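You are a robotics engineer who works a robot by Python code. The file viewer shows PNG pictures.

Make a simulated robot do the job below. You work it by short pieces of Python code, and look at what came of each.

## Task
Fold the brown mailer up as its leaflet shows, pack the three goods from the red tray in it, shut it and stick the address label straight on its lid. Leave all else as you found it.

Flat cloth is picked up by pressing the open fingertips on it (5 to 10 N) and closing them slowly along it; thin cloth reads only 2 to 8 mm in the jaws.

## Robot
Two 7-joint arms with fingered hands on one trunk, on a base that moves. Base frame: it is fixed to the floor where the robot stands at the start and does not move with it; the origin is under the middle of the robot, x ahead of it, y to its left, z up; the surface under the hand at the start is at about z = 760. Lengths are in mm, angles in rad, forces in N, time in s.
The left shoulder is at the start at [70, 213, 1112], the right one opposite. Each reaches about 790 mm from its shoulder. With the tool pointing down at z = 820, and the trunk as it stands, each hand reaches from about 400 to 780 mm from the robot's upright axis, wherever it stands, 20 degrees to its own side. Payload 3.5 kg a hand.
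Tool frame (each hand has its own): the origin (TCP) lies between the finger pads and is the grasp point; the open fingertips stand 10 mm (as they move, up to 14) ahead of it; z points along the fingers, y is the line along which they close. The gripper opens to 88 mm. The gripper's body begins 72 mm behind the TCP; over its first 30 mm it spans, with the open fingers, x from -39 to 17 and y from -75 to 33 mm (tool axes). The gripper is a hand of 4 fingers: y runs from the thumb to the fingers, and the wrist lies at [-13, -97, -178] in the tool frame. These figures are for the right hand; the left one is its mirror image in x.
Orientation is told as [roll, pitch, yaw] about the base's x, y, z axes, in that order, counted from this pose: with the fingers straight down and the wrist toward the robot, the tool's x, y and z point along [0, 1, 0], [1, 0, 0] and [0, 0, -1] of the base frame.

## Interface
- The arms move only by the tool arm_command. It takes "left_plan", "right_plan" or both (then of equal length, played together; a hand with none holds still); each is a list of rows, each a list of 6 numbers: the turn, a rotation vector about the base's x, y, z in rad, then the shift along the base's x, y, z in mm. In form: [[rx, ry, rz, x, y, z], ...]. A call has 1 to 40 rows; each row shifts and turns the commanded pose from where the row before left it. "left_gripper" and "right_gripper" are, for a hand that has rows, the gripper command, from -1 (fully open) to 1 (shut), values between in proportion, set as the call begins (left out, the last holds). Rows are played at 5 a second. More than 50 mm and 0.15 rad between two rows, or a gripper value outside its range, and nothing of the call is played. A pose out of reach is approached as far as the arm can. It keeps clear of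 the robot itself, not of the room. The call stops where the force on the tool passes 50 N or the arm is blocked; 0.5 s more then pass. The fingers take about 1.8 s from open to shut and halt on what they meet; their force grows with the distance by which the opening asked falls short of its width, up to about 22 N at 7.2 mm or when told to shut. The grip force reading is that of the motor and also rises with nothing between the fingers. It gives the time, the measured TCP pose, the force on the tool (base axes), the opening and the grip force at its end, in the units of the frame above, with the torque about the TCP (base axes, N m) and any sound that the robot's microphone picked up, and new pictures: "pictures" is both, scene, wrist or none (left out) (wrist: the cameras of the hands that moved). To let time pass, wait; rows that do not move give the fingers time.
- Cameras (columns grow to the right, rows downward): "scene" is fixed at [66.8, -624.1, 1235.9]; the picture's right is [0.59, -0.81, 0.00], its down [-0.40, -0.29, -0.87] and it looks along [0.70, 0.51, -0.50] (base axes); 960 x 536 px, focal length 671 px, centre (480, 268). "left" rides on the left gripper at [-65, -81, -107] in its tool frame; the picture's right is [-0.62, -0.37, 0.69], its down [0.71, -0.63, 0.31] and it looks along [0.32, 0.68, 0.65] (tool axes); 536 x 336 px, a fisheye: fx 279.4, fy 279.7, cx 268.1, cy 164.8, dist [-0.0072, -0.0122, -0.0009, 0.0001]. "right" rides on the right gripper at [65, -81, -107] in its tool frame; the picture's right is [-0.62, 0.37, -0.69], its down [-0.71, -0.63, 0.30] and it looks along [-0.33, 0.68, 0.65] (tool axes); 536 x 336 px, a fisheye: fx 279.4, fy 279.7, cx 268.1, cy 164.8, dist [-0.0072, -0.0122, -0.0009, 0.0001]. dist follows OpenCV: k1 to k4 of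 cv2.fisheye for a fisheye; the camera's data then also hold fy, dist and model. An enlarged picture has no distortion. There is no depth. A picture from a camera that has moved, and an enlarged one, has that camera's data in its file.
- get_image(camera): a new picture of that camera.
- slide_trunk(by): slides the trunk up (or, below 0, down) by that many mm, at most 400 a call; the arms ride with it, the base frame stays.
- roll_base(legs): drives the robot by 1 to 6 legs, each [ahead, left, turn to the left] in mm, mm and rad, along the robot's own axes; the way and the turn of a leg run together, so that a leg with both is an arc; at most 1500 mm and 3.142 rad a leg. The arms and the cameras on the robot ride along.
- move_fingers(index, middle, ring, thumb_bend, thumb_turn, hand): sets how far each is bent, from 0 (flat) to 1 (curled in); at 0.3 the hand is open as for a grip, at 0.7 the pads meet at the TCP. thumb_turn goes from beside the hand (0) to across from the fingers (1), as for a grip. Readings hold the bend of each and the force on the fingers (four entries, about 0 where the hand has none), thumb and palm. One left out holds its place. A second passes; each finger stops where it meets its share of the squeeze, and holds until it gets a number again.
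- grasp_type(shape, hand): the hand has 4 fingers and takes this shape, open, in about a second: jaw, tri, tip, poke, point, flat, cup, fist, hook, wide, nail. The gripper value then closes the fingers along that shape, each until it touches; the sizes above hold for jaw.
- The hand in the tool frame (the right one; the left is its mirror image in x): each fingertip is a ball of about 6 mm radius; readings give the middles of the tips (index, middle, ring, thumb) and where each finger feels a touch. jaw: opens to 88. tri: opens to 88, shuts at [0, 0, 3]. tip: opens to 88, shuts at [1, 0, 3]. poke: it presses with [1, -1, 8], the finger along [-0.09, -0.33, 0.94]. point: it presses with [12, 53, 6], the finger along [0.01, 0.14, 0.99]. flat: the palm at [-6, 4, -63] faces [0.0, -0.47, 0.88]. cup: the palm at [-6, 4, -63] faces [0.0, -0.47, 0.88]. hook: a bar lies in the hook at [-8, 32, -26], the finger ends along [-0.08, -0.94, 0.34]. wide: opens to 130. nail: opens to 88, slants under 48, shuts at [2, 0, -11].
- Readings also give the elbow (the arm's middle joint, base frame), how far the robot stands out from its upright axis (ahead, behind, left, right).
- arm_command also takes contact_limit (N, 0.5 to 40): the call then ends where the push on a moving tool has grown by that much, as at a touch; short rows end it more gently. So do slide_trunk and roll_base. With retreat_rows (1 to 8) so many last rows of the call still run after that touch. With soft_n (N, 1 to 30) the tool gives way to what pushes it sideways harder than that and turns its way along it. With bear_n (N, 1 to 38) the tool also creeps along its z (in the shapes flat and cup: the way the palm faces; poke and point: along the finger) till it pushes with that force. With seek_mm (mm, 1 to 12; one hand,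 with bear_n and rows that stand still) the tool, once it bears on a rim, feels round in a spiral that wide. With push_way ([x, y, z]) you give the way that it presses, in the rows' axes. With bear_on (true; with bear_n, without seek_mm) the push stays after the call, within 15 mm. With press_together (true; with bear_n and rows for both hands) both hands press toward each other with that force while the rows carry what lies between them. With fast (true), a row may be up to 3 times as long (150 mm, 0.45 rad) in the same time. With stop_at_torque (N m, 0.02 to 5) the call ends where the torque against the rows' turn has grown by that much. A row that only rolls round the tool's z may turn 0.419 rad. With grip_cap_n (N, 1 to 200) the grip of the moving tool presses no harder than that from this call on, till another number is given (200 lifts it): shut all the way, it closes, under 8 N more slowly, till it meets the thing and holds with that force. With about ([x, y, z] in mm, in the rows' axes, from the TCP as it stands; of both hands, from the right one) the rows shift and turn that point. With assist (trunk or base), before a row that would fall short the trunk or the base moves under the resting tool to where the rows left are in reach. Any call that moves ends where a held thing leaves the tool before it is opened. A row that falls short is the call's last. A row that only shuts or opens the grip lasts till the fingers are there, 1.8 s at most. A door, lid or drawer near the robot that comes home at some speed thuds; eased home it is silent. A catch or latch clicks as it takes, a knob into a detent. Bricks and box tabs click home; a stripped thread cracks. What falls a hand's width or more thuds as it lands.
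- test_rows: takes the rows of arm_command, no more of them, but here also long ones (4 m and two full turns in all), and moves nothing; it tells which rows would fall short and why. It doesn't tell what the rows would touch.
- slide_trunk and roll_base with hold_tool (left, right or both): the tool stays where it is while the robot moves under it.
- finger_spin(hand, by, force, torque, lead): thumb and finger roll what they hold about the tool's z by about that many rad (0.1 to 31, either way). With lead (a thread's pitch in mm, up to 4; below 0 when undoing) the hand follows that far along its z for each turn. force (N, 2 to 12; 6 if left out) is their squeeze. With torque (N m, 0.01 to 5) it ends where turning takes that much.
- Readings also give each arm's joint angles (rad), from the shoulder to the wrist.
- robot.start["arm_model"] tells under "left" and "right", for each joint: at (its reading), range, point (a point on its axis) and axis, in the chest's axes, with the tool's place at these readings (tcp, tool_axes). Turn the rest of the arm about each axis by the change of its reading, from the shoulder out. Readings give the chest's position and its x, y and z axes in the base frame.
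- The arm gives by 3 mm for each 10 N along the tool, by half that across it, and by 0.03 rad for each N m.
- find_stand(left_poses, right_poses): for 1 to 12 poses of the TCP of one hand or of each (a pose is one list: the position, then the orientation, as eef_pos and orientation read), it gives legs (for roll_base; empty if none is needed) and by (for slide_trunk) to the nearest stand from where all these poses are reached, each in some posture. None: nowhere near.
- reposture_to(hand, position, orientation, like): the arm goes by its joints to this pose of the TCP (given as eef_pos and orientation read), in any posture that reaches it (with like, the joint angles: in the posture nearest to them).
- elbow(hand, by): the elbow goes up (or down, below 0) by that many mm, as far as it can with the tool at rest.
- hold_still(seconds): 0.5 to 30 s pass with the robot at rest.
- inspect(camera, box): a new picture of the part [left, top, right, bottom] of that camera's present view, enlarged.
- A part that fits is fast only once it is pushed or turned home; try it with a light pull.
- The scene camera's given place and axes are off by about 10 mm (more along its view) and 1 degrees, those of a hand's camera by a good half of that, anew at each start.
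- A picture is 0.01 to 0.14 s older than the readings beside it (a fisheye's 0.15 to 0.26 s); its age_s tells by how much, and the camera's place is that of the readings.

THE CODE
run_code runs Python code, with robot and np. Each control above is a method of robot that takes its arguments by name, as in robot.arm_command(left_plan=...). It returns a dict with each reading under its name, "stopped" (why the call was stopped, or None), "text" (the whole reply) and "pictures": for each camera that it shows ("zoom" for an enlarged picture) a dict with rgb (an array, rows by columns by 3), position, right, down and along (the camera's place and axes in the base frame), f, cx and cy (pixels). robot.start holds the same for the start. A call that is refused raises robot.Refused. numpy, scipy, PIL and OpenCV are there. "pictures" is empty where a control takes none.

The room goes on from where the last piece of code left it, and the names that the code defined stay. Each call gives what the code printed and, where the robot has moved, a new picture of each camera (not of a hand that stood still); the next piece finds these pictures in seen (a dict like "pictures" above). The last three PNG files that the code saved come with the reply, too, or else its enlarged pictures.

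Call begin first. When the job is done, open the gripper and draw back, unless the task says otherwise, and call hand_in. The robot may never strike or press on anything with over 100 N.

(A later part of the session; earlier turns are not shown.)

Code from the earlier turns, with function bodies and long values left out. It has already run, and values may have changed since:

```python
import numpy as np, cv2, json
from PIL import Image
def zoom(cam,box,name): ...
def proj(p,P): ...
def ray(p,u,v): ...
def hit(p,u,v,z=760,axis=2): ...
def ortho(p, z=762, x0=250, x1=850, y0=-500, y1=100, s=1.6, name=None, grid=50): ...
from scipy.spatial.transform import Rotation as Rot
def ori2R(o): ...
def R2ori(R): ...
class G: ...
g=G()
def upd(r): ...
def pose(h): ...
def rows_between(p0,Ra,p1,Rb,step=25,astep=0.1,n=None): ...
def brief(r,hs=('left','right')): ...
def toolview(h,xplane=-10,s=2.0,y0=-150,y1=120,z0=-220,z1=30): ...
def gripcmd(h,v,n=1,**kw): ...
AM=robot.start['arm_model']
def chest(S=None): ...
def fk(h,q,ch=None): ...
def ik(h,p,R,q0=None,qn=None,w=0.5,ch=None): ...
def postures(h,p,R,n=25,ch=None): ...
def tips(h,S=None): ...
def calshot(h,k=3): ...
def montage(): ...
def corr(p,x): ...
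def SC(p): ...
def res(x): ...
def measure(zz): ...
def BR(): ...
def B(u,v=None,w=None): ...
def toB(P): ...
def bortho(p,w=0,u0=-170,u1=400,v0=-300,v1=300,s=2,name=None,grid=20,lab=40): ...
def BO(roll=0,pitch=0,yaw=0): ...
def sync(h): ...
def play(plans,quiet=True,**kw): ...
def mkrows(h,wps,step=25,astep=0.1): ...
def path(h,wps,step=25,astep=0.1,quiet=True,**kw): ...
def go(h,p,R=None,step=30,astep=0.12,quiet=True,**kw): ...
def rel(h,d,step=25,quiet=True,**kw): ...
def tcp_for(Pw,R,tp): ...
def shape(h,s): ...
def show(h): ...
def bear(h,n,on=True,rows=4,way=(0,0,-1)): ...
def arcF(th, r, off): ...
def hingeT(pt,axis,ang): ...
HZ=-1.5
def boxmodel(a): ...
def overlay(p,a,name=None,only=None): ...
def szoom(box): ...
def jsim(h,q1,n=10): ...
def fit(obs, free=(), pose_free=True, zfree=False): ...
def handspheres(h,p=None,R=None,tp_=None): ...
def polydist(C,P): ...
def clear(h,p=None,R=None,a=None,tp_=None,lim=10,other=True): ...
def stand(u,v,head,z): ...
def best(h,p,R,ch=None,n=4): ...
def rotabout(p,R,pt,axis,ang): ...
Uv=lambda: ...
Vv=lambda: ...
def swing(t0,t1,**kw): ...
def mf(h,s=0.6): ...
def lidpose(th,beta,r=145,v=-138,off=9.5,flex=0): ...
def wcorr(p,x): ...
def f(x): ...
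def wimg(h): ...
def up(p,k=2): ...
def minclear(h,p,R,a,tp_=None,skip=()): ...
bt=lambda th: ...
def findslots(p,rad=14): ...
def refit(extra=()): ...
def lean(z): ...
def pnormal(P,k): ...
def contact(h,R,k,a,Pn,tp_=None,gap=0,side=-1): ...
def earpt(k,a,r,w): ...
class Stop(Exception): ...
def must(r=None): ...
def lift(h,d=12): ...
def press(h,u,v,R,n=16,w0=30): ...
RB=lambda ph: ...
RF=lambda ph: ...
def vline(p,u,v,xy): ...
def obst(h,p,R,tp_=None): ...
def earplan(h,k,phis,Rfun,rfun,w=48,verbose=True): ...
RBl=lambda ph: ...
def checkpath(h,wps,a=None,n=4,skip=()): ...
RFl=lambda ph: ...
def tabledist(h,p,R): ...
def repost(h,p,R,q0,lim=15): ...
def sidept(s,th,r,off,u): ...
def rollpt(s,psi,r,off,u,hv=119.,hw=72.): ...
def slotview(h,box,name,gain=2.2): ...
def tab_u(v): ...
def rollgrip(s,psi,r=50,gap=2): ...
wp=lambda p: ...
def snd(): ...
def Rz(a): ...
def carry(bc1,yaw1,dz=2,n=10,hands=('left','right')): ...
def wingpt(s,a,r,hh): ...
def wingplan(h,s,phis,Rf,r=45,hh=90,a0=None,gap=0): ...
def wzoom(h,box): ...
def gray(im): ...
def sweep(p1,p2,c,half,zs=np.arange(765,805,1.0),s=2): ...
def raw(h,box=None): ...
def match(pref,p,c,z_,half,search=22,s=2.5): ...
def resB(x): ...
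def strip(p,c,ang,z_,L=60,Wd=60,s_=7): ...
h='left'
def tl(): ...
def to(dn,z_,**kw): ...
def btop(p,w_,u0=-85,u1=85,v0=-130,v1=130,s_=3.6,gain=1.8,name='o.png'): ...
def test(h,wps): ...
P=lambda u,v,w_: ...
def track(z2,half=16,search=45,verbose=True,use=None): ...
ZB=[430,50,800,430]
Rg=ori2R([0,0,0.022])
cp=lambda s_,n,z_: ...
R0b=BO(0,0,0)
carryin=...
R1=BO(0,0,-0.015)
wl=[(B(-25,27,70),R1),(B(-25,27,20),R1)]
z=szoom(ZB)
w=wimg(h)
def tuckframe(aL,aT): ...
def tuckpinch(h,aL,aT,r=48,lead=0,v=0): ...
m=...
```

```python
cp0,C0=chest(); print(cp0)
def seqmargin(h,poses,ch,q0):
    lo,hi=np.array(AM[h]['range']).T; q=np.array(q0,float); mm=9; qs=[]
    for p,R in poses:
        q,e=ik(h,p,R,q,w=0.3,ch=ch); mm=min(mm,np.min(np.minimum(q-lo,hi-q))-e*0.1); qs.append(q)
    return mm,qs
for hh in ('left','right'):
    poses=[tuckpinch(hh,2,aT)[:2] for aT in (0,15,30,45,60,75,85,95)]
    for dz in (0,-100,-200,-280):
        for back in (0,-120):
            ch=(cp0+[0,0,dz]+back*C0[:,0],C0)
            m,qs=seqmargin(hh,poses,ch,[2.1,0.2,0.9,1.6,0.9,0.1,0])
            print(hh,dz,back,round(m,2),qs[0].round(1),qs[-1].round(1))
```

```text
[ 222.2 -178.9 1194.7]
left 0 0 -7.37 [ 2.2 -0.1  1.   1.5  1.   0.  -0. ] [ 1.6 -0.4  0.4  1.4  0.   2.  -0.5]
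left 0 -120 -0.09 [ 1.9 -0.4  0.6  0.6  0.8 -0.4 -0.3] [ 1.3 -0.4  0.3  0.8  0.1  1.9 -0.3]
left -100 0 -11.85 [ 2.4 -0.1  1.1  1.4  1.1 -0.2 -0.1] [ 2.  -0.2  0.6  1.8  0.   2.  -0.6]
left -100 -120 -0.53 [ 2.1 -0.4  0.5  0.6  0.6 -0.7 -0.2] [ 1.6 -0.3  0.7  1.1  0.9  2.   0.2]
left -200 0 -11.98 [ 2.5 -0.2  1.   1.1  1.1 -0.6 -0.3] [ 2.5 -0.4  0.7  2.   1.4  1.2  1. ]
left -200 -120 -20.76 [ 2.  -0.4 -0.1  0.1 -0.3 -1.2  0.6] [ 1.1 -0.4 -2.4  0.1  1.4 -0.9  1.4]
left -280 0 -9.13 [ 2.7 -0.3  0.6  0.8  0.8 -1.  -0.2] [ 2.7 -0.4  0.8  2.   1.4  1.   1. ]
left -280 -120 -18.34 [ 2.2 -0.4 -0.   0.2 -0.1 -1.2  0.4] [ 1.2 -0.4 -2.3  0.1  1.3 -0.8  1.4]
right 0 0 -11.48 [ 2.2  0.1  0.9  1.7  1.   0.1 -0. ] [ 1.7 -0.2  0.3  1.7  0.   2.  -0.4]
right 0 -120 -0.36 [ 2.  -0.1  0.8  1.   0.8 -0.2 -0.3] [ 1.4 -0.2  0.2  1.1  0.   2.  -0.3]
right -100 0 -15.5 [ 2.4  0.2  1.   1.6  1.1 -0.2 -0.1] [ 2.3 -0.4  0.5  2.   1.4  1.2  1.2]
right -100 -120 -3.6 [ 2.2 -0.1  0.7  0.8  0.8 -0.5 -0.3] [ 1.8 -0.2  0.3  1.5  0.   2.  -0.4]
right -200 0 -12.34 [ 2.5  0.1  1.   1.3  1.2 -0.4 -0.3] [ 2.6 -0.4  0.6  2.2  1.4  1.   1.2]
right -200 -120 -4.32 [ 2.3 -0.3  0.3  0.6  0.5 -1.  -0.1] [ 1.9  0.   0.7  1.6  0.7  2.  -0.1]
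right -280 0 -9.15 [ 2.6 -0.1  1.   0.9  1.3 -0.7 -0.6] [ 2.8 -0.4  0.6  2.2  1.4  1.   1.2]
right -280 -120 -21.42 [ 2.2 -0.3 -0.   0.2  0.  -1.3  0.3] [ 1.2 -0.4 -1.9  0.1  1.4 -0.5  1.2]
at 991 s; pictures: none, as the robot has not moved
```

```python
def tuckpinch(h,aL,aT,r=48,lead=0,v=0,beta=0):
    a,c,d,nout=tuckframe(aL,aT)
    ang=np.arctan2(-d[0],d[2])+np.radians(lead)
    zt=np.array([np.sin(ang),0,-np.cos(ang)]); yt=np.array([np.cos(ang),0,np.sin(ang)])
    b=np.radians(beta); zt=zt*np.cos(b)+np.array([0,1,0])*np.sin(b)
    R=BR()@np.stack([np.cross(yt,zt),yt,zt],1)
    return tcp_for(B(c+d*r+nout*1.5+[0,v,0]),R,[0,0,3]),R,a
import time; t0=time.time()
res=[]
for hh,vs,bs in (('right',(-50,30),(0,25,45)),('left',(50,-30),(0,-25,-45))):
    for v in vs:
        for be in bs:
            for dz in (0,60):
                ch=(cp0+[0,0,dz],C0)
                q=np.array([2.1,0.2,0.9,1.6,0.6,0.1,-0.3]); lo,hi=np.array(AM[hh]['range']).T; last=0
                for aT in range(0,106,7):
                    p,R,a=tuckpinch(hh,2,aT,v=v,beta=be); q1,e=ik(hh,p,R,q,w=0.3,ch=ch)
                    if e>1 or np.min(np.minimum(q1-lo,hi-q1))<0.06: break
                    q=q1; last=aT
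                print(hh,v,be,dz,'max',last,q.round(1))
print(time.time()-t0)
```

```text
right -50 0 0 max 35 [ 2.2 -0.1  0.7  2.2  1.4  1.   0.9]
right -50 0 60 max 28 [2.  0.1 0.7 2.1 1.2 1.  0.6]
right -50 25 0 max 49 [ 1.5  0.7  0.7  2.2 -1.4  0.8 -2.1]
right -50 25 60 max 42 [ 1.5  0.7  0.6  2.1 -1.3  0.8 -1.8]
right -50 45 0 max 63 [ 1.3  0.8  0.8  1.9 -1.3  0.2 -1.8]
right -50 45 60 max 63 [ 1.1  0.7  0.8  1.7 -1.4  0.1 -1.7]
right 30 0 0 max 35 [ 2.2 -0.3  0.8  2.   1.4  0.8  0.9]
right 30 0 60 max 28 [ 2.  -0.2  0.8  1.9  1.3  0.8  0.7]
right 30 25 0 max 63 [ 2.  -0.3  0.2  2.1 -0.   1.9  0.1]
right 30 25 60 max 49 [ 2.  -0.3  0.1  2.  -0.4  1.7 -0. ]
right 30 45 0 max 63 [ 1.3  0.6  0.8  1.9 -1.4  0.3 -1.9]
right 30 45 60 max 56 [ 1.2  0.5  0.8  1.7 -1.4  0.4 -1.8]
left 50 0 0 max 35 [ 2.2 -0.3  0.8  2.   1.3  0.8  0.8]
left 50 0 60 max 28 [ 2.  -0.2  0.8  1.9  1.2  0.8  0.6]
left 50 -25 0 max 42 [ 2.2 -0.2  0.1  2.2 -0.7  1.4 -0.4]
left 50 -25 60 max 35 [ 2.   0.   0.3  2.1 -0.6  1.2 -0.6]
left 50 -45 0 max 63 [ 1.3  0.6  0.8  1.8 -1.3  0.3 -1.8]
left 50 -45 60 max 56 [ 1.2  0.5  0.8  1.7 -1.3  0.3 -1.7]
left -30 0 0 max 21 [ 2.2 -0.3  1.   1.7  1.1  0.4  0.4]
left -30 0 60 max 21 [ 2.  -0.3  0.9  1.6  1.1  0.6  0.4]
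left -30 -25 0 max 70 [ 1.8 -0.2  0.6  1.8  0.6  1.9  0.2]
left -30 -25 60 max 63 [ 1.7 -0.3  0.4  1.8  0.3  1.8  0.1]
left -30 -45 0 max 49 [ 1.5  0.3  0.7  1.9 -1.3  0.8 -1.6]
left -30 -45 60 max 49 [ 1.4  0.2  0.6  1.7 -1.4  0.7 -1.5]
21.79430603981018
at 991 s; pictures: none, as the robot has not moved
```

```python
AX={h_:np.array([np.array(a)/np.linalg.norm(a) for a in AM[h_]['axis']]) for h_ in AM if h_ in('left','right')}
def fkJ(h,q,ch):
    m=AM[h]; Rr_=np.eye(3); t=np.zeros(3); pts=np.zeros((7,3)); axs=np.zeros((7,3))
    for i in range(7):
        a=AX[h][i]; pt=np.array(m['point'][i],float); pts[i]=Rr_@pt+t; axs[i]=Rr_@a
        Ri=cv2.Rodrigues(a*(q[i]-m['at'][i]))[0]; t=t+Rr_@(pt-Ri@pt); Rr_=Rr_@Ri
    p=Rr_@np.array(m['tcp'])+t; R=Rr_@np.array(m['tool_axes']).T; c_,C=ch
    J=np.vstack([C@np.cross(axs,p-pts).T,200*C@axs.T]); return c_+C@p,C@R,J,c_+pts@C.T
def ik2(h,p,R,q,ch,it=14,null=0.08):
    lo,hi=np.array(AM[h]['range']).T; lo=lo.copy(); lo[3]=0.4; q=np.array(q,float)
    for k in range(it):
        pp,RR,J,_=fkJ(h,q,ch); e=np.r_[p-pp,200*cv2.Rodrigues(R@RR.T)[0].ravel()]
        Ji=J.T@np.linalg.inv(J@J.T+25*np.eye(6)); gr=np.exp(-(q-lo)/.25)-np.exp(-(hi-q)/.25)
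        dn=(np.eye(7)-Ji@J)@gr; dn=dn*min(1,null/(np.linalg.norm(dn)+1e-9)) if k<it-3 else 0
        dq=Ji@e+dn; dq*=min(1,0.4/np.abs(dq).max()) if np.abs(dq).max()>0 else 1; q=np.clip(q+dq,lo-0.3,hi+0.3)
    pp,RR,J,pts=fkJ(h,q,ch); e=np.linalg.norm(np.r_[p-pp,200*cv2.Rodrigues(R@RR.T)[0].ravel()])
    return q,np.min(np.minimum(q-lo,hi-q))-0.1*e,pts
def chest_at(dhead=0,dz=0,dx=0,dy=0):
    c_,C=chest(); return c_+[dx,dy,dz],Rz(dhead)@C
t0=time.time(); out=[]
angs=list(range(0,101,10))
for hh,sg in (('right',-1),('left',1)):
    for v in (sg*65,0):
        for be in (0,-sg*25,-sg*50):
            poses=[tuckpinch(hh,2,aT,v=v,beta=be)[:2] for aT in angs]
            for dh in (0,sg*0.35):
                for dz in (60,-60,-200):
                    ch=chest_at(dh,dz); q=[2.1,0.2,0.9,1.6,0.6,0.1,-0.3]; last=-1
                    for aT,(p,R) in zip(angs,poses):
                        q1,m,pts=ik2(hh,p,R,q,ch,it=25 if aT==0 else 8)
                        if m<0.05: break
                        q=q1; last=aT
                    out.append((last,hh,v,be,dh,dz,np.round(q,1)))
out.sort(key=lambda x:-x[0])
for o in out[:22]: print(o)
print(time.time()-t0)
```

```text
(100, 'right', -65, 25, 0, 60, array([ 0.2,  0.3,  2.3,  1.1, -1.1, -1. , -2.3]))
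(100, 'right', -65, 25, 0, -60, array([ 0.4,  0.6,  2. ,  1.7, -1.1, -0.5, -2.5]))
(100, 'right', -65, 25, 0, -200, array([ 0.7,  0.8,  1.9,  2.1, -1. , -0.1, -2.6]))
(100, 'right', -65, 25, -0.35, 60, array([ 0.4, -0. ,  2.2,  0.8, -0.7, -1.2, -2.4]))
(100, 'right', -65, 25, -0.35, -60, array([ 0.6,  0.3,  1.8,  1.4, -0.9, -0.6, -2.4]))
(100, 'right', -65, 25, -0.35, -200, array([ 0.9,  0.4,  1.7,  1.8, -0.9, -0.1, -2.4]))
(100, 'right', -65, 50, 0, 60, array([ 0.3,  0.4,  2.3,  1. , -0.9, -1.3, -2. ]))
(100, 'right', -65, 50, 0, -60, array([ 0.5,  0.7,  1.9,  1.5, -1. , -0.8, -2.1]))
(100, 'right', -65, 50, 0, -200, array([ 1. ,  1. ,  1.7,  1.9, -1. , -0.4, -2. ]))
(100, 'right', -65, 50, -0.35, 60, array([ 0.6, -0. ,  2.2,  0.5, -0.3, -1.5, -2.4]))
(100, 'right', -65, 50, -0.35, -60, array([ 0.7,  0.3,  1.8,  1.2, -0.8, -0.9, -2. ]))
(100, 'right', -65, 50, -0.35, -200, array([ 1.1,  0.5,  1.6,  1.6, -0.8, -0.5, -1.9]))
(100, 'right', 0, 25, -0.35, 60, array([ 0.4, -0.2,  2.2,  0.7, -0.7, -1.2, -2.5]))
(100, 'right', 0, 25, -0.35, -60, array([ 0.6,  0.1,  1.7,  1.3, -1. , -0.5, -2.4]))
(100, 'right', 0, 25, -0.35, -200, array([ 1.1,  0.2,  1.4,  1.7, -1.2,  0. , -2.5]))
(100, 'right', 0, 50, 0, 60, array([ 0.4,  0.3,  2.2,  1. , -0.8, -1.2, -2.1]))
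(100, 'right', 0, 50, 0, -60, array([ 0.6,  0.6,  1.9,  1.6, -0.9, -0.7, -2.2]))
(100, 'right', 0, 50, 0, -200, array([ 1. ,  0.8,  1.7,  1.9, -0.9, -0.3, -2.2]))
(100, 'right', 0, 50, -0.35, 60, array([ 0.6, -0.1,  2.1,  0.5, -0.3, -1.4, -2.5]))
(100, 'right', 0, 50, -0.35, -60, array([ 0.7,  0.2,  1.8,  1.2, -0.8, -0.8, -2.1]))
(100, 'right', 0, 50, -0.35, -200, array([ 1.1,  0.3,  1.6,  1.6, -0.8, -0.4, -2. ]))
(100, 'left', 65, -25, 0.35, 60, array([ 0.4, -0.2,  2.2,  0.6, -0.6, -1.3, -2.6]))
3.261033773422241
at 991 s; pictures: none, as the robot has not moved
```

```python
h='right'; TPc=[[5,8,3],[-9,8,3],[-23,8,0],[0,-8,3]]
for v,be,dz in ((-20,42,-40),):
    ch=chest_at(0,dz); q=[1.8,0.6,0.9,1.6,0.0,0.1,-1.0]
    for aT in range(0,106,15):
        p,R,a=tuckpinch(h,2,aT,v=v,beta=be); q,m,pts=ik2(h,p,R,q,ch,it=30 if aT==0 else 12)
        print(aT,toB(p).round(),round(m,2),q.round(2),minclear(h,p,R,a,tp_=TPc,skip=('T',)),'elbow',pts[3].round(),'j5',toB(pts[4]).round(),'wr',toB(pts[5]).round())
        if aT==0: qstart=q.copy()
clear(h,*tuckpinch(h,2,0,v=v,beta=be),tp_=TPc,other=False)
show('right'); show('left')
```

```text
0 [ 77. -22. 270.] 0.6 [ 2.    0.8   1.15  1.91  0.51  0.15 -0.18] (np.float64(29.6), 'L:tip2') elbow [ 392. -639. 1237.] j5 [ -56. -194.  438.] wr [ -21. -150.  393.]
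15 [ 64. -22. 268.] 0.42 [ 1.91  0.91  1.14  2.09  0.29  0.45 -0.44] (np.float64(29.2), 'L:tip2') elbow [ 373. -658. 1210.] j5 [ -89. -207.  398.] wr [ -62. -150.  362.]
30 [ 52. -22. 263.] 0.32 [ 1.72  0.98  1.11  2.2  -0.16  0.64 -0.95] (np.float64(28.8), 'L:tip2') elbow [ 361. -669. 1169.] j5 [-118. -218.  332.] wr [ -94. -150.  321.]
45 [ 42. -22. 255.] 0.31 [ 1.41  0.96  1.13  2.2  -0.72  0.57 -1.58] (np.float64(28.5), 'L:tip2') elbow [ 362. -666. 1112.] j5 [-147. -212.  253.] wr [-114. -150.  273.]
60 [ 34. -22. 245.] 0.4 [ 1.    0.92  1.4   2.12 -0.92  0.28 -1.98] (np.float64(28.2), 'L:tip2') elbow [ 345. -651. 1040.] j5 [-167. -198.  191.] wr [-121. -150.  221.]
75 [ 29. -22. 232.] 0.54 [ 0.68  0.83  1.67  1.96 -0.93 -0.08 -2.19] (np.float64(27.9), 'L:tip2') elbow [ 324. -627.  985.] j5 [-171. -187.  142.] wr [-115. -150.  170.]
90 [ 28. -22. 219.] 0.54 [ 0.51  0.7   1.85  1.73 -0.93 -0.45 -2.28] (np.float64(17.5), 'Or:wrist') elbow [ 317. -595.  946.] j5 [-159. -176.   98.] wr [ -95. -150.  122.]
105 [ 29. -22. 206.] 0.51 [ 0.45  0.53  2.    1.44 -0.96 -0.83 -2.29] (np.float64(-12.9), 'Sr:wrist') elbow [ 328. -554.  918.] j5 [-133. -161.   60.] wr [ -64. -150.   80.]
T:tip0 3,tip1 3,tip2 3,thumb 4,tip3 -0 | table tip2 251
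r tcp [-40.4, -296.6, 259.0] tips [[-47.4, -269.4, 255.5], [-32.6, -267.9, 255.1], [-18.6, -266.4, 259.4], [-38.4, -325.7, 255.5]] F [0.7, 0.4, -0.1] ff [0.1, 0.1, 0.1, 0.0, 0.1, 0.0] w 43.5 q [2.62, 0.69, -0.19, 1.69, -0.18, -1.06, -1.94]
l tcp [-18.9, 26.1, 94.7] tips [[18.2, 21.1, 91.3], [19.2, 36.1, 91.8], [19.2, 48.4, 93.7], [-57.1, 26.8, 92.4]] F [0.8, -0.2, -0.3] ff [0.0, 0.0, 0.0, 0.0, 0.1, 0.0] w 63.5 q [1.88, -0.14, 0.84, 1.83, 0.96, 0.5, 0.34]
at 991 s; pictures: none, as the robot has not moved
```

```python
wl=[(B(-55,30,110),BO(0,0,0)),(B(-66,150,125),BO(0,0,-.4)),(B(-40,270,160),BO(0,0,-1.5))]
m=checkpath('left',wl)
if m>10 and g.reach: path('left',wl,step=28); must()
r=upd(robot.slide_trunk(by=-35,hold_tool='both')); sync('left'); sync('right')
h='right'; TV,TB_=-20,42
p,R,a=tuckpinch(h,g.a['L'],0,v=TV,beta=TB_,lead=5)
pa=p+[0,0,55]-R[:,2]*15
wr=[(B(-20,-220,330),BO(0,0,1.0)),(pa,R)]
m=checkpath(h,wr)
qq,mm,_=ik2(h,pa,R,qstart,chest()); print(qq.round(2),mm)
```

```text
[(17.6, 'Wl:f2@1'), (82.0, 'dispTop:tip3@2'), (210.0, 'hand@0')]
every row is in reach
[(33.1, 'T:tip2@1'), (315.0, 'leaf:tip0@1'), (281.0, 'hand@1')]
every row is in reach
[ 2.11  0.79  1.2   1.81  0.61 -0.01 -0.16] 0.7028435068865503
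at 997 s; pictures: scene, left
```

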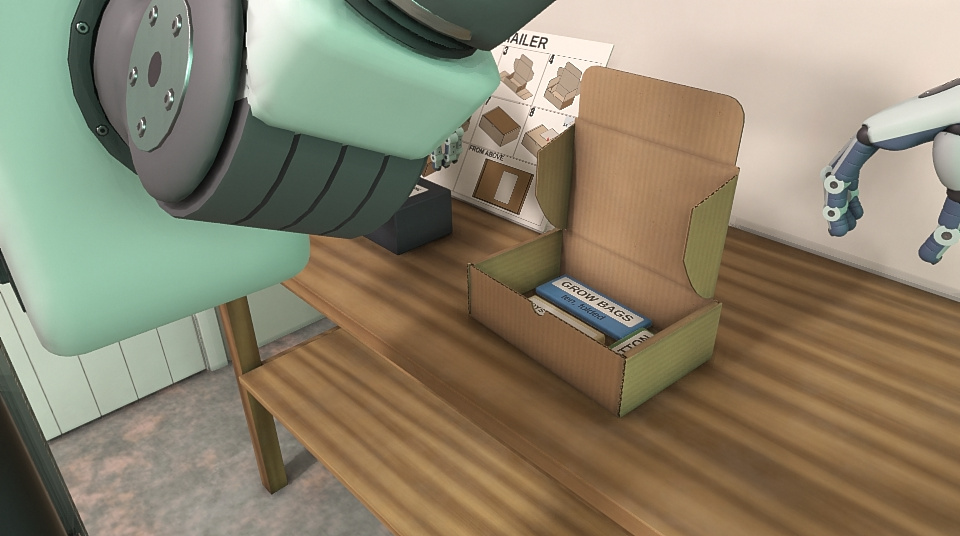

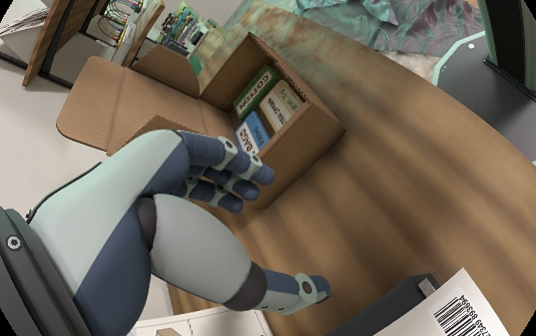

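```python
z=szoom(ZB); track(z); overlay(z,g.a,'ov.png')
path(h,wr,step=28,astep=0.12,right_gripper=0.2); must(); show(h)
def foldwps(aTs,leads,aLs): return [tuckpinch(h,aL,aT,v=TV,beta=TB_,lead=ld)[:2] for aT,ld,aL in zip(aTs,leads,aLs)]
aTs=[0,10,20,30,45,60,75,85,95]; leads=[5,8,8,8,5,0,-3,-7,-12]; aL0=g.a['L']; aLs=[aL0,aL0+4,aL0+7,aL0+8,aL0+7,aL0+5,aL0+3,aL0+1,aL0]
FW=foldwps(aTs,leads,aLs); test(h,FW)
t=robot.test_rows(right_plan=[list(map(float,x)) for x in mkrows(h,FW,25,0.1)])['text']; print(t[:500])
w=wimg('left'); overlay(up(w,2),g.a,'ov2.png')
```

```text
box [ 673.1 -333.3  763. ] yaw -15.42 moved [0. 0. 0.] 0.00 [(0, 0.77), (2, 0.88), (3, 0.95), (4, 0.9), (5, 0.99), (6, 0.96)] [ 0.2  0.   0.   0.   0.2  0.  -0.5  0.1 -0.3  0.   0.4  0.1]
r tcp [93.2, -32.4, 335.2] tips [[116.9, -26.2, 335.6], [117.8, -35.3, 326.9], [117.4, -50.0, 320.3], [68.9, -31.1, 332.3]] F [-0.5, -0.4, 0.1] ff [0.0, 0.0, 0.0, 0.0, 0.0, 0.1] w 33.8 q [2.55, 0.47, 0.42, 1.84, -0.03, -0.09, 0.17]
every row is in reach
every row is in reach
right fingertips at the last pose, as now bent (base frame): [[711.0, -360.0, 1004.0], [717.0, -372.0, 1003.0], [720.0, -386.0, 1002.0], [704.0, -362.0, 957.0]]
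at 1001 s; pictures: scene, right, ov.png, ov2.png
```

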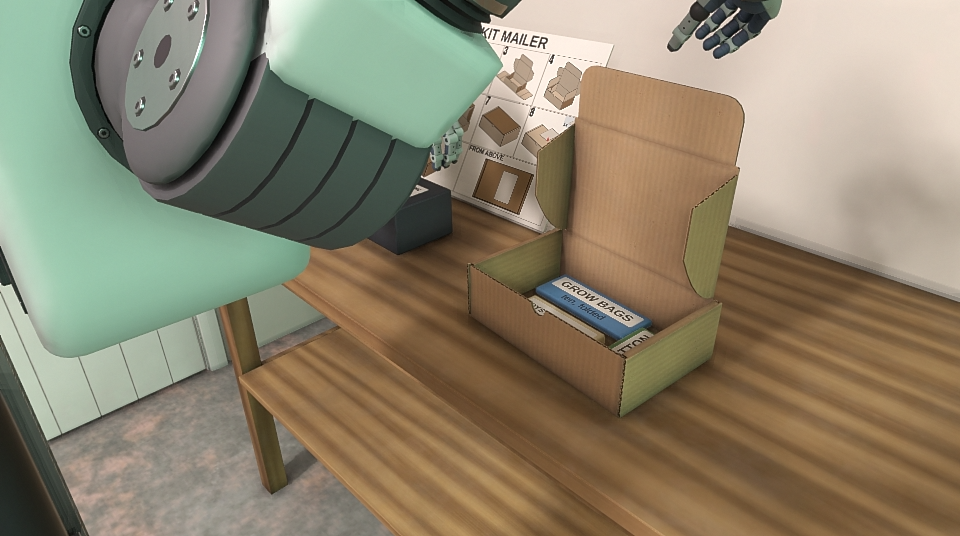

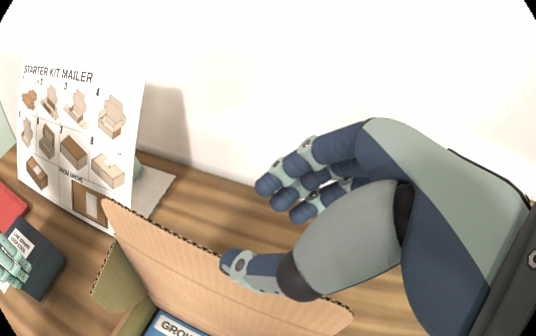

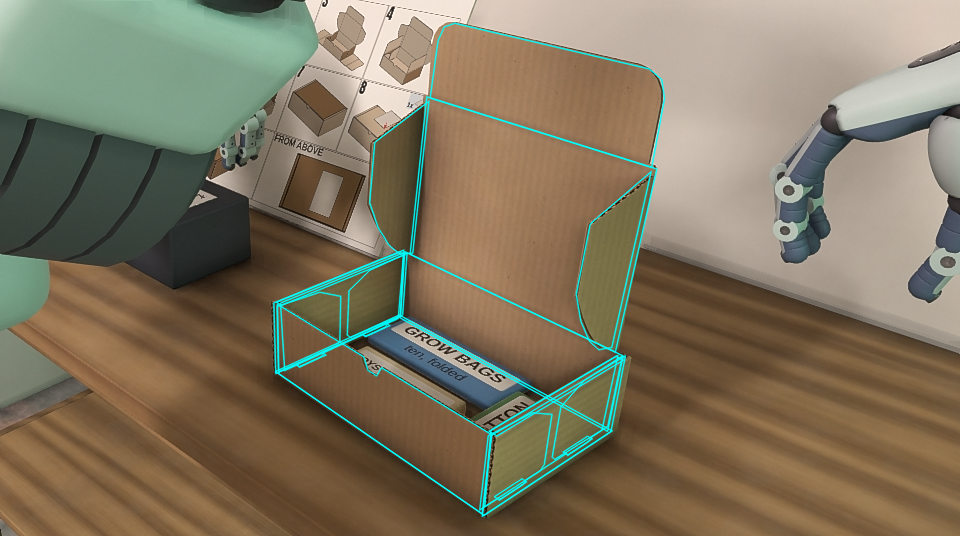

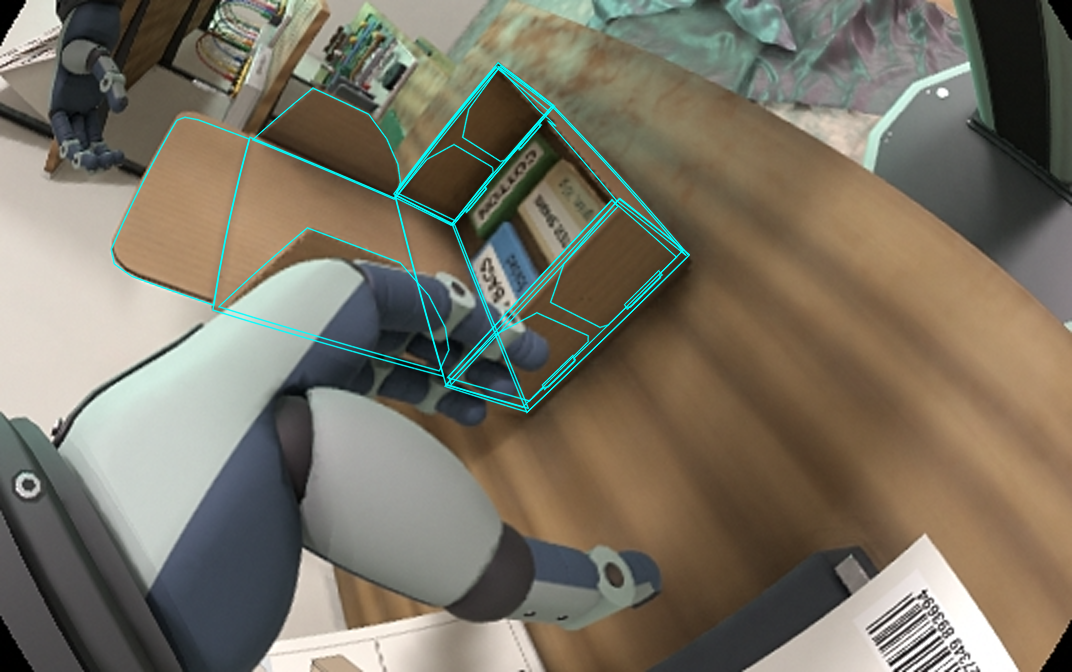

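```python
print(g.S['right_elbow'] if 'right_elbow' in g.S else [k for k in g.S if 'elbow' in k])
r=upd(robot.elbow(hand='right',by=-85)); sync(h); show(h); print(r['right_elbow'])
test(h,FW)
path(h,[(FW[0][0]+[0,0,28],FW[0][1])],step=10); must()
path(h,FW[:1],step=6,contact_limit=3); must(); show(h)
gripcmd(h,1,n=6,grip_cap_n=200); show(h); print(mf(h,0.5))
w=wimg('left'); overlay(up(w,2),g.a,'ov2.png')
```

```text
[374.1, -557.6, 1363.4]
r tcp [94.5, -32.8, 334.0] tips [[118.2, -26.7, 334.4], [119.2, -35.7, 325.8], [118.8, -50.4, 319.2], [70.3, -31.6, 331.0]] F [-0.5, -0.2, -0.1] ff [0.0, 0.1, 0.0, 0.0, 0.0, 0.0] w 33.8 q [2.21, 0.77, 1.06, 1.83, 0.52, -0.04, -0.11]
[375.1, -625.4, 1281.0]
every row is in reach
r tcp [91.7, -22.7, 269.1] tips [[115.4, -16.7, 269.8], [116.3, -25.8, 261.1], [115.9, -40.5, 254.5], [67.4, -21.3, 265.9]] F [-0.4, -0.3, 0.6] ff [0.1, 0.0, 0.1, 0.0, 0.1, 0.0] w 33.8 q [2.08, 0.76, 1.0, 1.88, 0.4, 0.12, -0.16]
r tcp [91.4, -21.2, 270.7] tips [[93.8, -15.6, 272.2], [93.4, -26.2, 262.9], [92.0, -38.4, 253.2], [83.7, -19.1, 269.7]] F [-0.2, -0.5, 0.5] ff [13.4, 3.6, 4.8, 0.1, 21.7, 0.1] w 0.0 q [2.08, 0.75, 1.0, 1.88, 0.4, 0.12, -0.16]
[ 0.11 -0.44 -0.39]
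at 1009 s; pictures: scene, right, ov2.png
```

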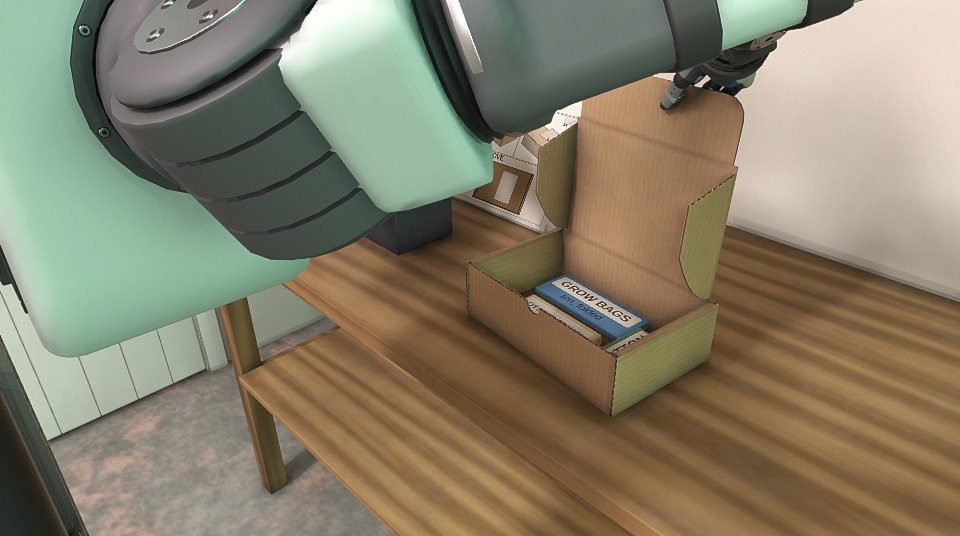

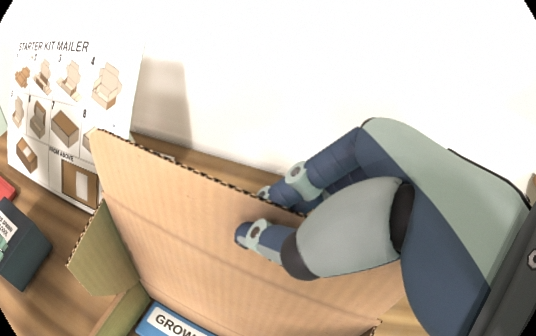

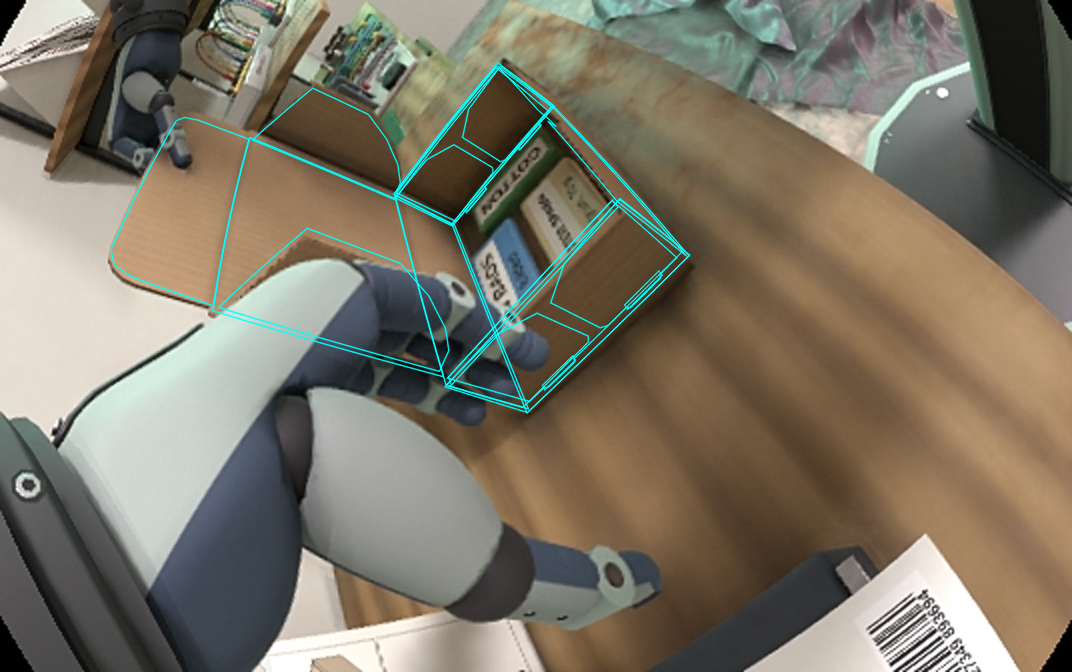

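```python
z=szoom(ZB); track(z); sync(h)
pp0,RR0=pose(h); thumb=toB(tips(h))[3]
# lid angle from the pinch position
aL0=min(np.arange(-10,10,0.2),key=lambda x:abs((thumb-tuckframe(x,0)[1])@tuckframe(x,0)[3]+5.2)); g.a['L']=aL0; print('aL',aL0)
def relpose(aL,aT,lead):
    _,c0,d0,_=tuckframe(aL0,0); _,c1,d1,_=tuckframe(aL,aT)
    an=np.arctan2(-d1[0],d1[2])-np.arctan2(-d0[0],d0[2])
    Q=Rot.from_rotvec(-an*Vv()).as_matrix(); p=B(c1)+Q@(pp0-B(c0)); R=Q@RR0
    pin=p+R@np.array([0,0,3]); Q2=Rot.from_rotvec(-np.radians(lead)*Vv()).as_matrix()
    return pin+Q2@(p-pin),Q2@R
aTs=[0,10,20,30,45,60,75,85,95]; leads=[0,3,3,3,0,-4,-8,-12,-17]; dL=[0,4,7,8,7,5,3,1,0]
FW=[relpose(aL0+d,t_,ld) for t_,ld,d in zip(aTs,leads,dL)]
test(h,FW[1:])
for k in range(1,5):
    path(h,[FW[k]],step=5,astep=0.06,contact_limit=12); print(aTs[k],end=' '); show(h)
    if not g.ok: break
a=dict(g.a); a.update(L=aL0+dL[k],T=aTs[k])
w=wimg('left'); overlay(up(w,2),a,'ov2.png')
```

```text
box [ 671.9 -330.1  763. ] yaw -16.98 moved [-2.   2.7  0. ] -1.57 [(0, 0.72), (3, 0.89), (4, 0.84), (5, 0.96), (6, 0.96)] [ 0.  -0.6  1.1 -0.4 -0.4  1.2 -1.   0.2  0.3  0.2]
aL -2.400000000000027
every row is in reach
10 r tcp [71.2, -20.8, 269.9] tips [[73.1, -14.4, 270.7], [74.8, -26.5, 262.6], [75.7, -38.3, 255.2], [63.9, -18.9, 266.7]] F [-0.2, 0.0, 0.1] ff [15.7, 2.5, 3.1, 0.0, 21.2, 0.1] w 0.0 q [2.03, 0.87, 0.95, 2.11, 0.14, 0.48, -0.46]
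20 r tcp [51.0, -21.3, 268.4] tips [[52.4, -14.5, 270.1], [56.2, -27.1, 262.1], [57.7, -38.1, 255.1], [44.7, -19.4, 263.6]] F [-1.0, -0.7, 1.0] ff [17.1, 2.3, 2.4, 0.0, 21.9, 0.0] w 0.0 q [1.88, 0.94, 0.92, 2.23, -0.23, 0.66, -0.91]
30 r tcp [39.1, -22.6, 265.9] tips [[41.6, -16.4, 269.1], [45.0, -27.5, 260.7], [48.1, -39.4, 254.0], [33.7, -19.9, 261.1]] F [-0.7, -0.9, 4.8] ff [18.3, 3.3, 2.1, 0.0, 23.1, 0.0] w 0.0 q [1.68, 0.93, 0.9, 2.26, -0.71, 0.67, -1.42]
45 r tcp [32.0, -22.4, 260.0] tips [[33.8, -16.2, 263.6], [39.0, -27.6, 256.7], [43.8, -39.4, 250.0], [28.8, -19.4, 254.3]] F [-3.2, -1.7, 8.7] ff [19.4, 3.7, 2.7, 0.0, 22.7, 0.0] w 0.0 q [1.48, 0.87, 0.89, 2.22, -1.08, 0.52, -1.82]
at 1014 s; pictures: scene, right, ov2.png
```

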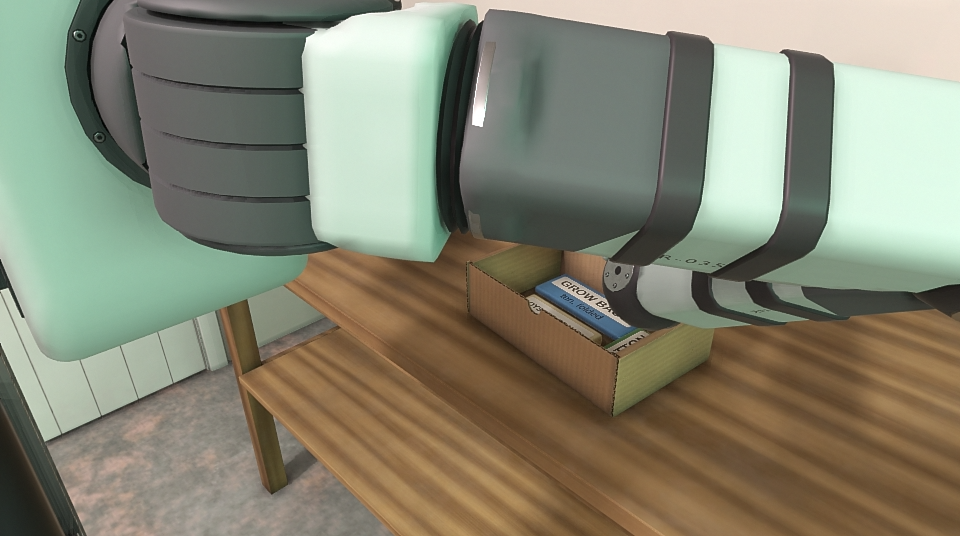

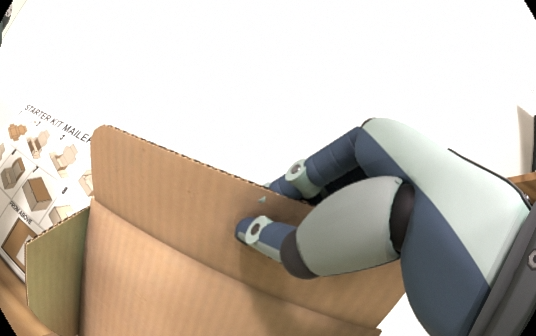

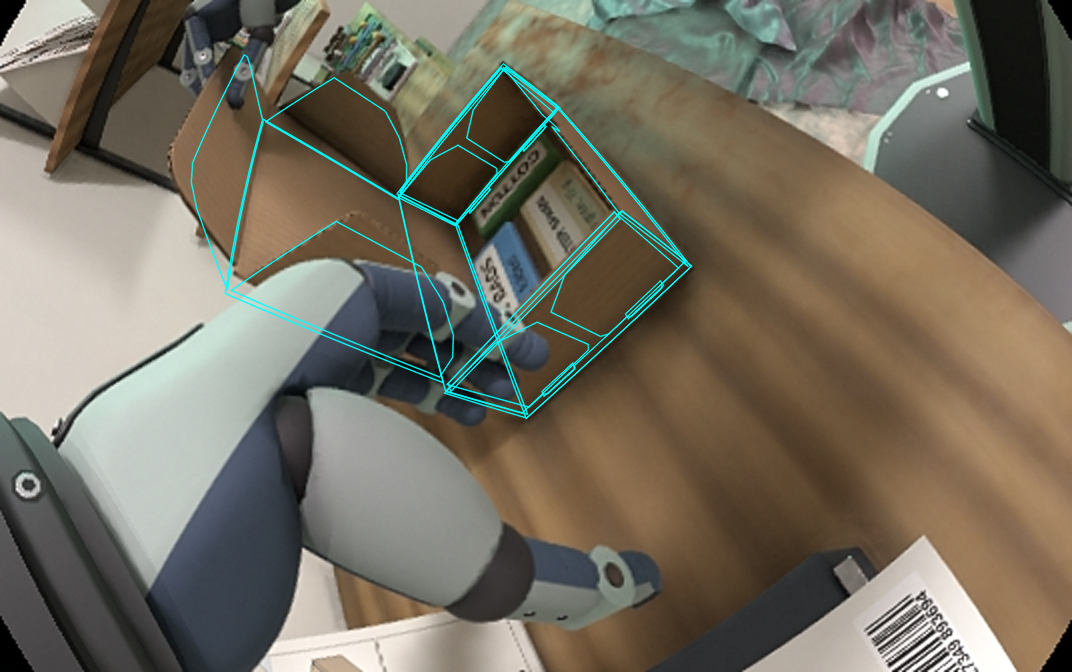

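```python
print(mf(h,0.6))
for k in range(5,7):
    path(h,[FW[k]],step=4,astep=0.06,contact_limit=10); print(aTs[k],end=' '); show(h)
    if not g.ok: break
a=dict(g.a); a.update(L=aL0+dL[k],T=aTs[k]); print(mf(h,0.6))
w=wimg('left'); overlay(up(w,2),a,'ov2.png')
```

```text
[-2.74 -0.57  9.33]
60 r tcp [29.8, -23.2, 252.6] tips [[30.7, -16.0, 256.3], [38.5, -28.0, 252.4], [44.2, -40.8, 245.9], [28.2, -21.0, 246.2]] F [-3.4, -0.3, 11.8] ff [17.2, 5.4, 4.9, 0.0, 20.7, 0.1] w 0.0 q [1.35, 0.81, 0.89, 2.13, -1.26, 0.36, -2.0]
75 r tcp [32.8, -21.8, 241.7] tips [[33.0, -13.8, 244.7], [40.7, -25.8, 242.7], [49.9, -40.1, 238.9], [32.3, -21.5, 235.8]] F [-1.6, 0.7, 9.2] ff [15.4, 5.4, 8.4, 0.0, 20.8, 0.0] w 0.0 q [1.18, 0.78, 1.0, 1.99, -1.32, 0.17, -2.09]
[-1.55  0.58  9.35]
at 1018 s; pictures: scene, right, ov2.png
```

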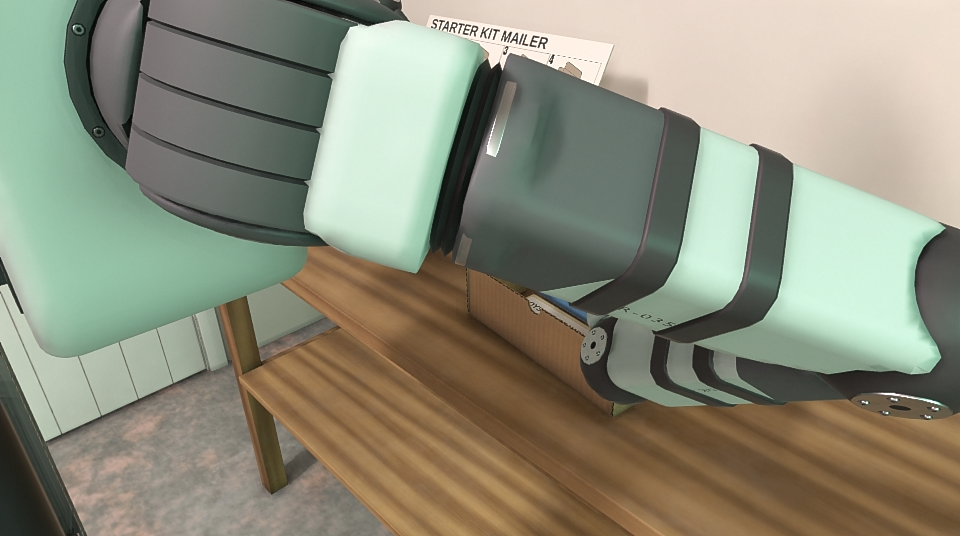

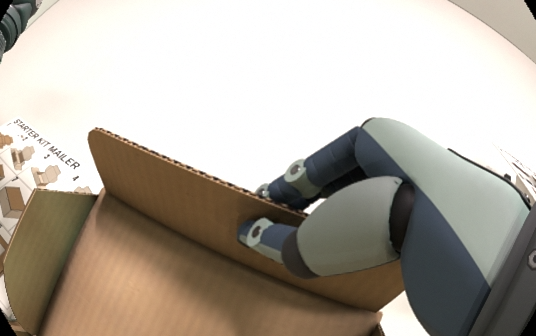

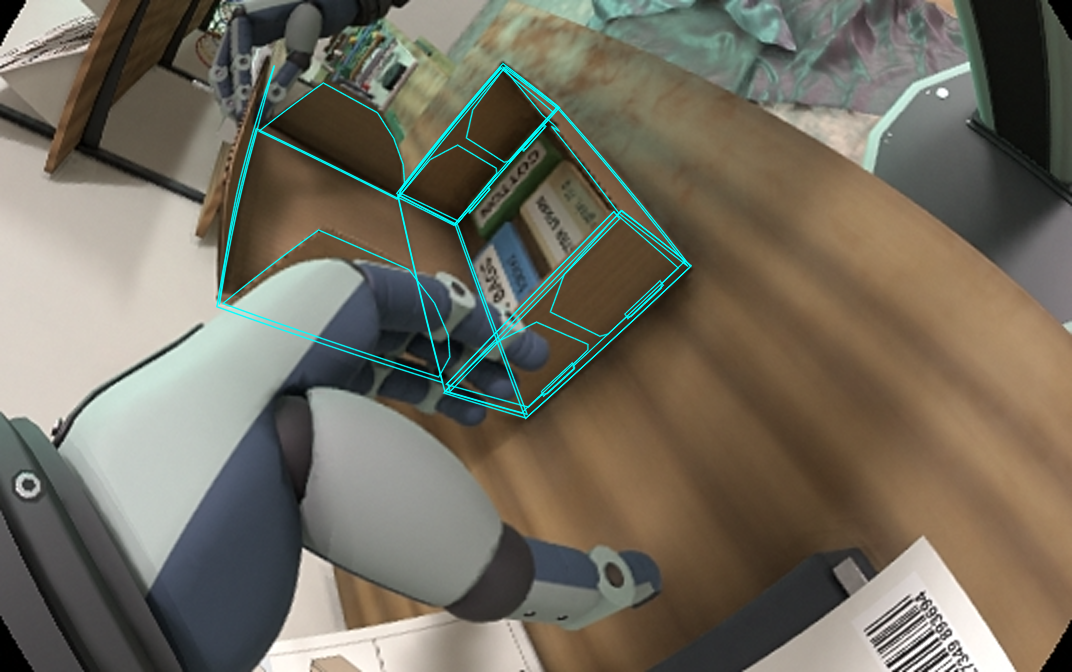

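```python
gripcmd(h,1,n=3,grip_cap_n=10); show(h)
FW2=[relpose(aL0+2,85,-10),relpose(aL0+1,95,-14)]
test(h,FW2)
for w_ in FW2:
    path(h,[w_],step=4,astep=0.06,contact_limit=10); show(h)
    if not g.ok: break
a=dict(g.a); a.update(L=aL0+1,T=85); print(mf(h,0.6)); clear(h,a=a,lim=30)
w=wzoom('left',[60,10,260,210]); overlay(w,a,'ov2.png')
```

```text
r tcp [33.2, -20.9, 239.6] tips [[34.0, -17.8, 238.8], [41.0, -26.1, 238.9], [49.2, -38.3, 235.0], [33.4, -20.7, 228.5]] F [-1.1, 1.6, 5.9] ff [11.1, 0.9, 5.0, 0.0, 10.7, 0.0] w 0.0 q [1.18, 0.78, 1.0, 1.99, -1.32, 0.17, -2.09]
every row is in reach
r tcp [32.9, -21.8, 232.1] tips [[32.9, -15.9, 233.5], [41.2, -26.8, 233.3], [50.0, -38.9, 231.1], [33.5, -20.8, 224.1]] F [-1.5, 1.1, 8.2] ff [6.4, 1.9, 7.8, 0.0, 8.8, 0.1] w 0.0 q [1.07, 0.76, 1.1, 1.89, -1.33, 0.02, -2.13]
r tcp [34.6, -21.9, 223.9] tips [[34.6, -16.0, 225.3], [43.7, -26.5, 227.3], [50.7, -38.2, 226.2], [36.0, -20.3, 214.6]] F [-1.4, 0.2, 7.8] ff [6.0, 2.2, 7.3, 0.1, 8.4, 0.0] w 0.0 q [0.94, 0.73, 1.23, 1.78, -1.3, -0.11, -2.15]
[-1.36  0.1   7.01]
L:tip2 28 | T:palm 11,f0 0,tip0 -6,f1 4,tip1 -4,f2 4,tip2 -4,thumb 8,tip3 4 | Wr:palm 23 | table wrist 103 | hand tip0-f2 226
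at 1021 s; pictures: scene, right, ov2.png
```

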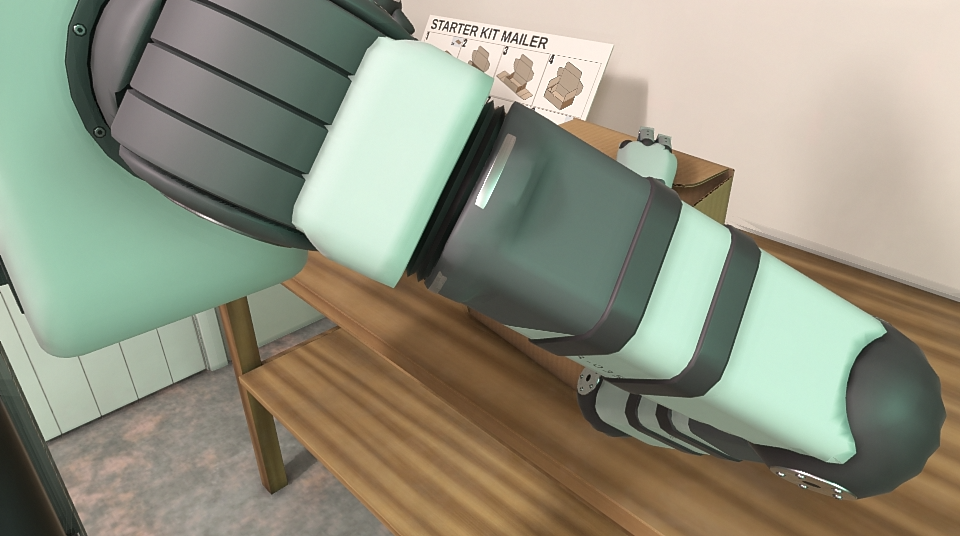

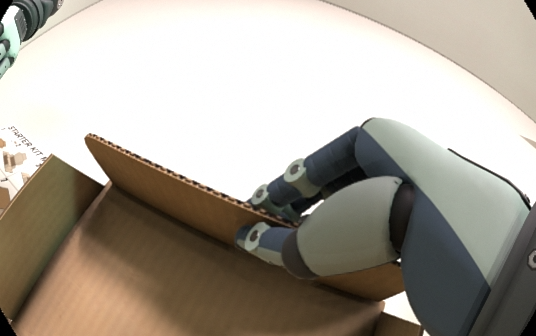

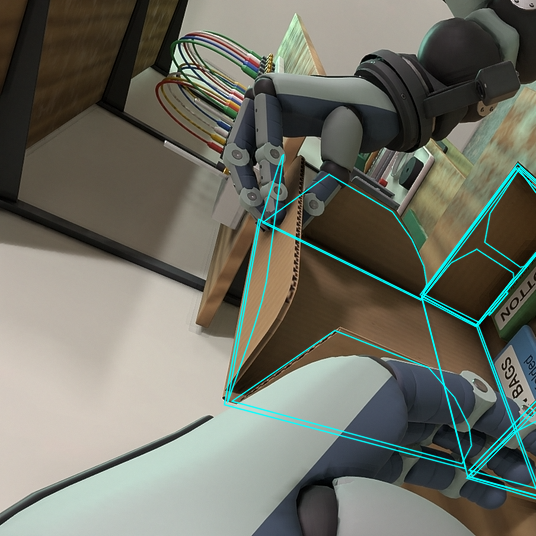

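```python
wr_=up(wimg('right'),2)
ims=[];ims2=[]
for T_ in (95,103):
    a=dict(g.a); a.update(L=aL0+1,T=T_); ims.append(overlay(w,a,only=('T','L','Wl'))[100:450,170:400]); ims2.append(overlay(wr_,a,only=('T','L','Wl'))[200:672,0:700])
Image.fromarray(cv2.resize(np.hstack(ims),None,fx=2,fy=2,interpolation=cv2.INTER_CUBIC)).save('ov.png'); Image.fromarray(np.hstack(ims2)).save('ov2.png')
```

```text
at 1021 s; pictures: ov.png, ov2.png
```

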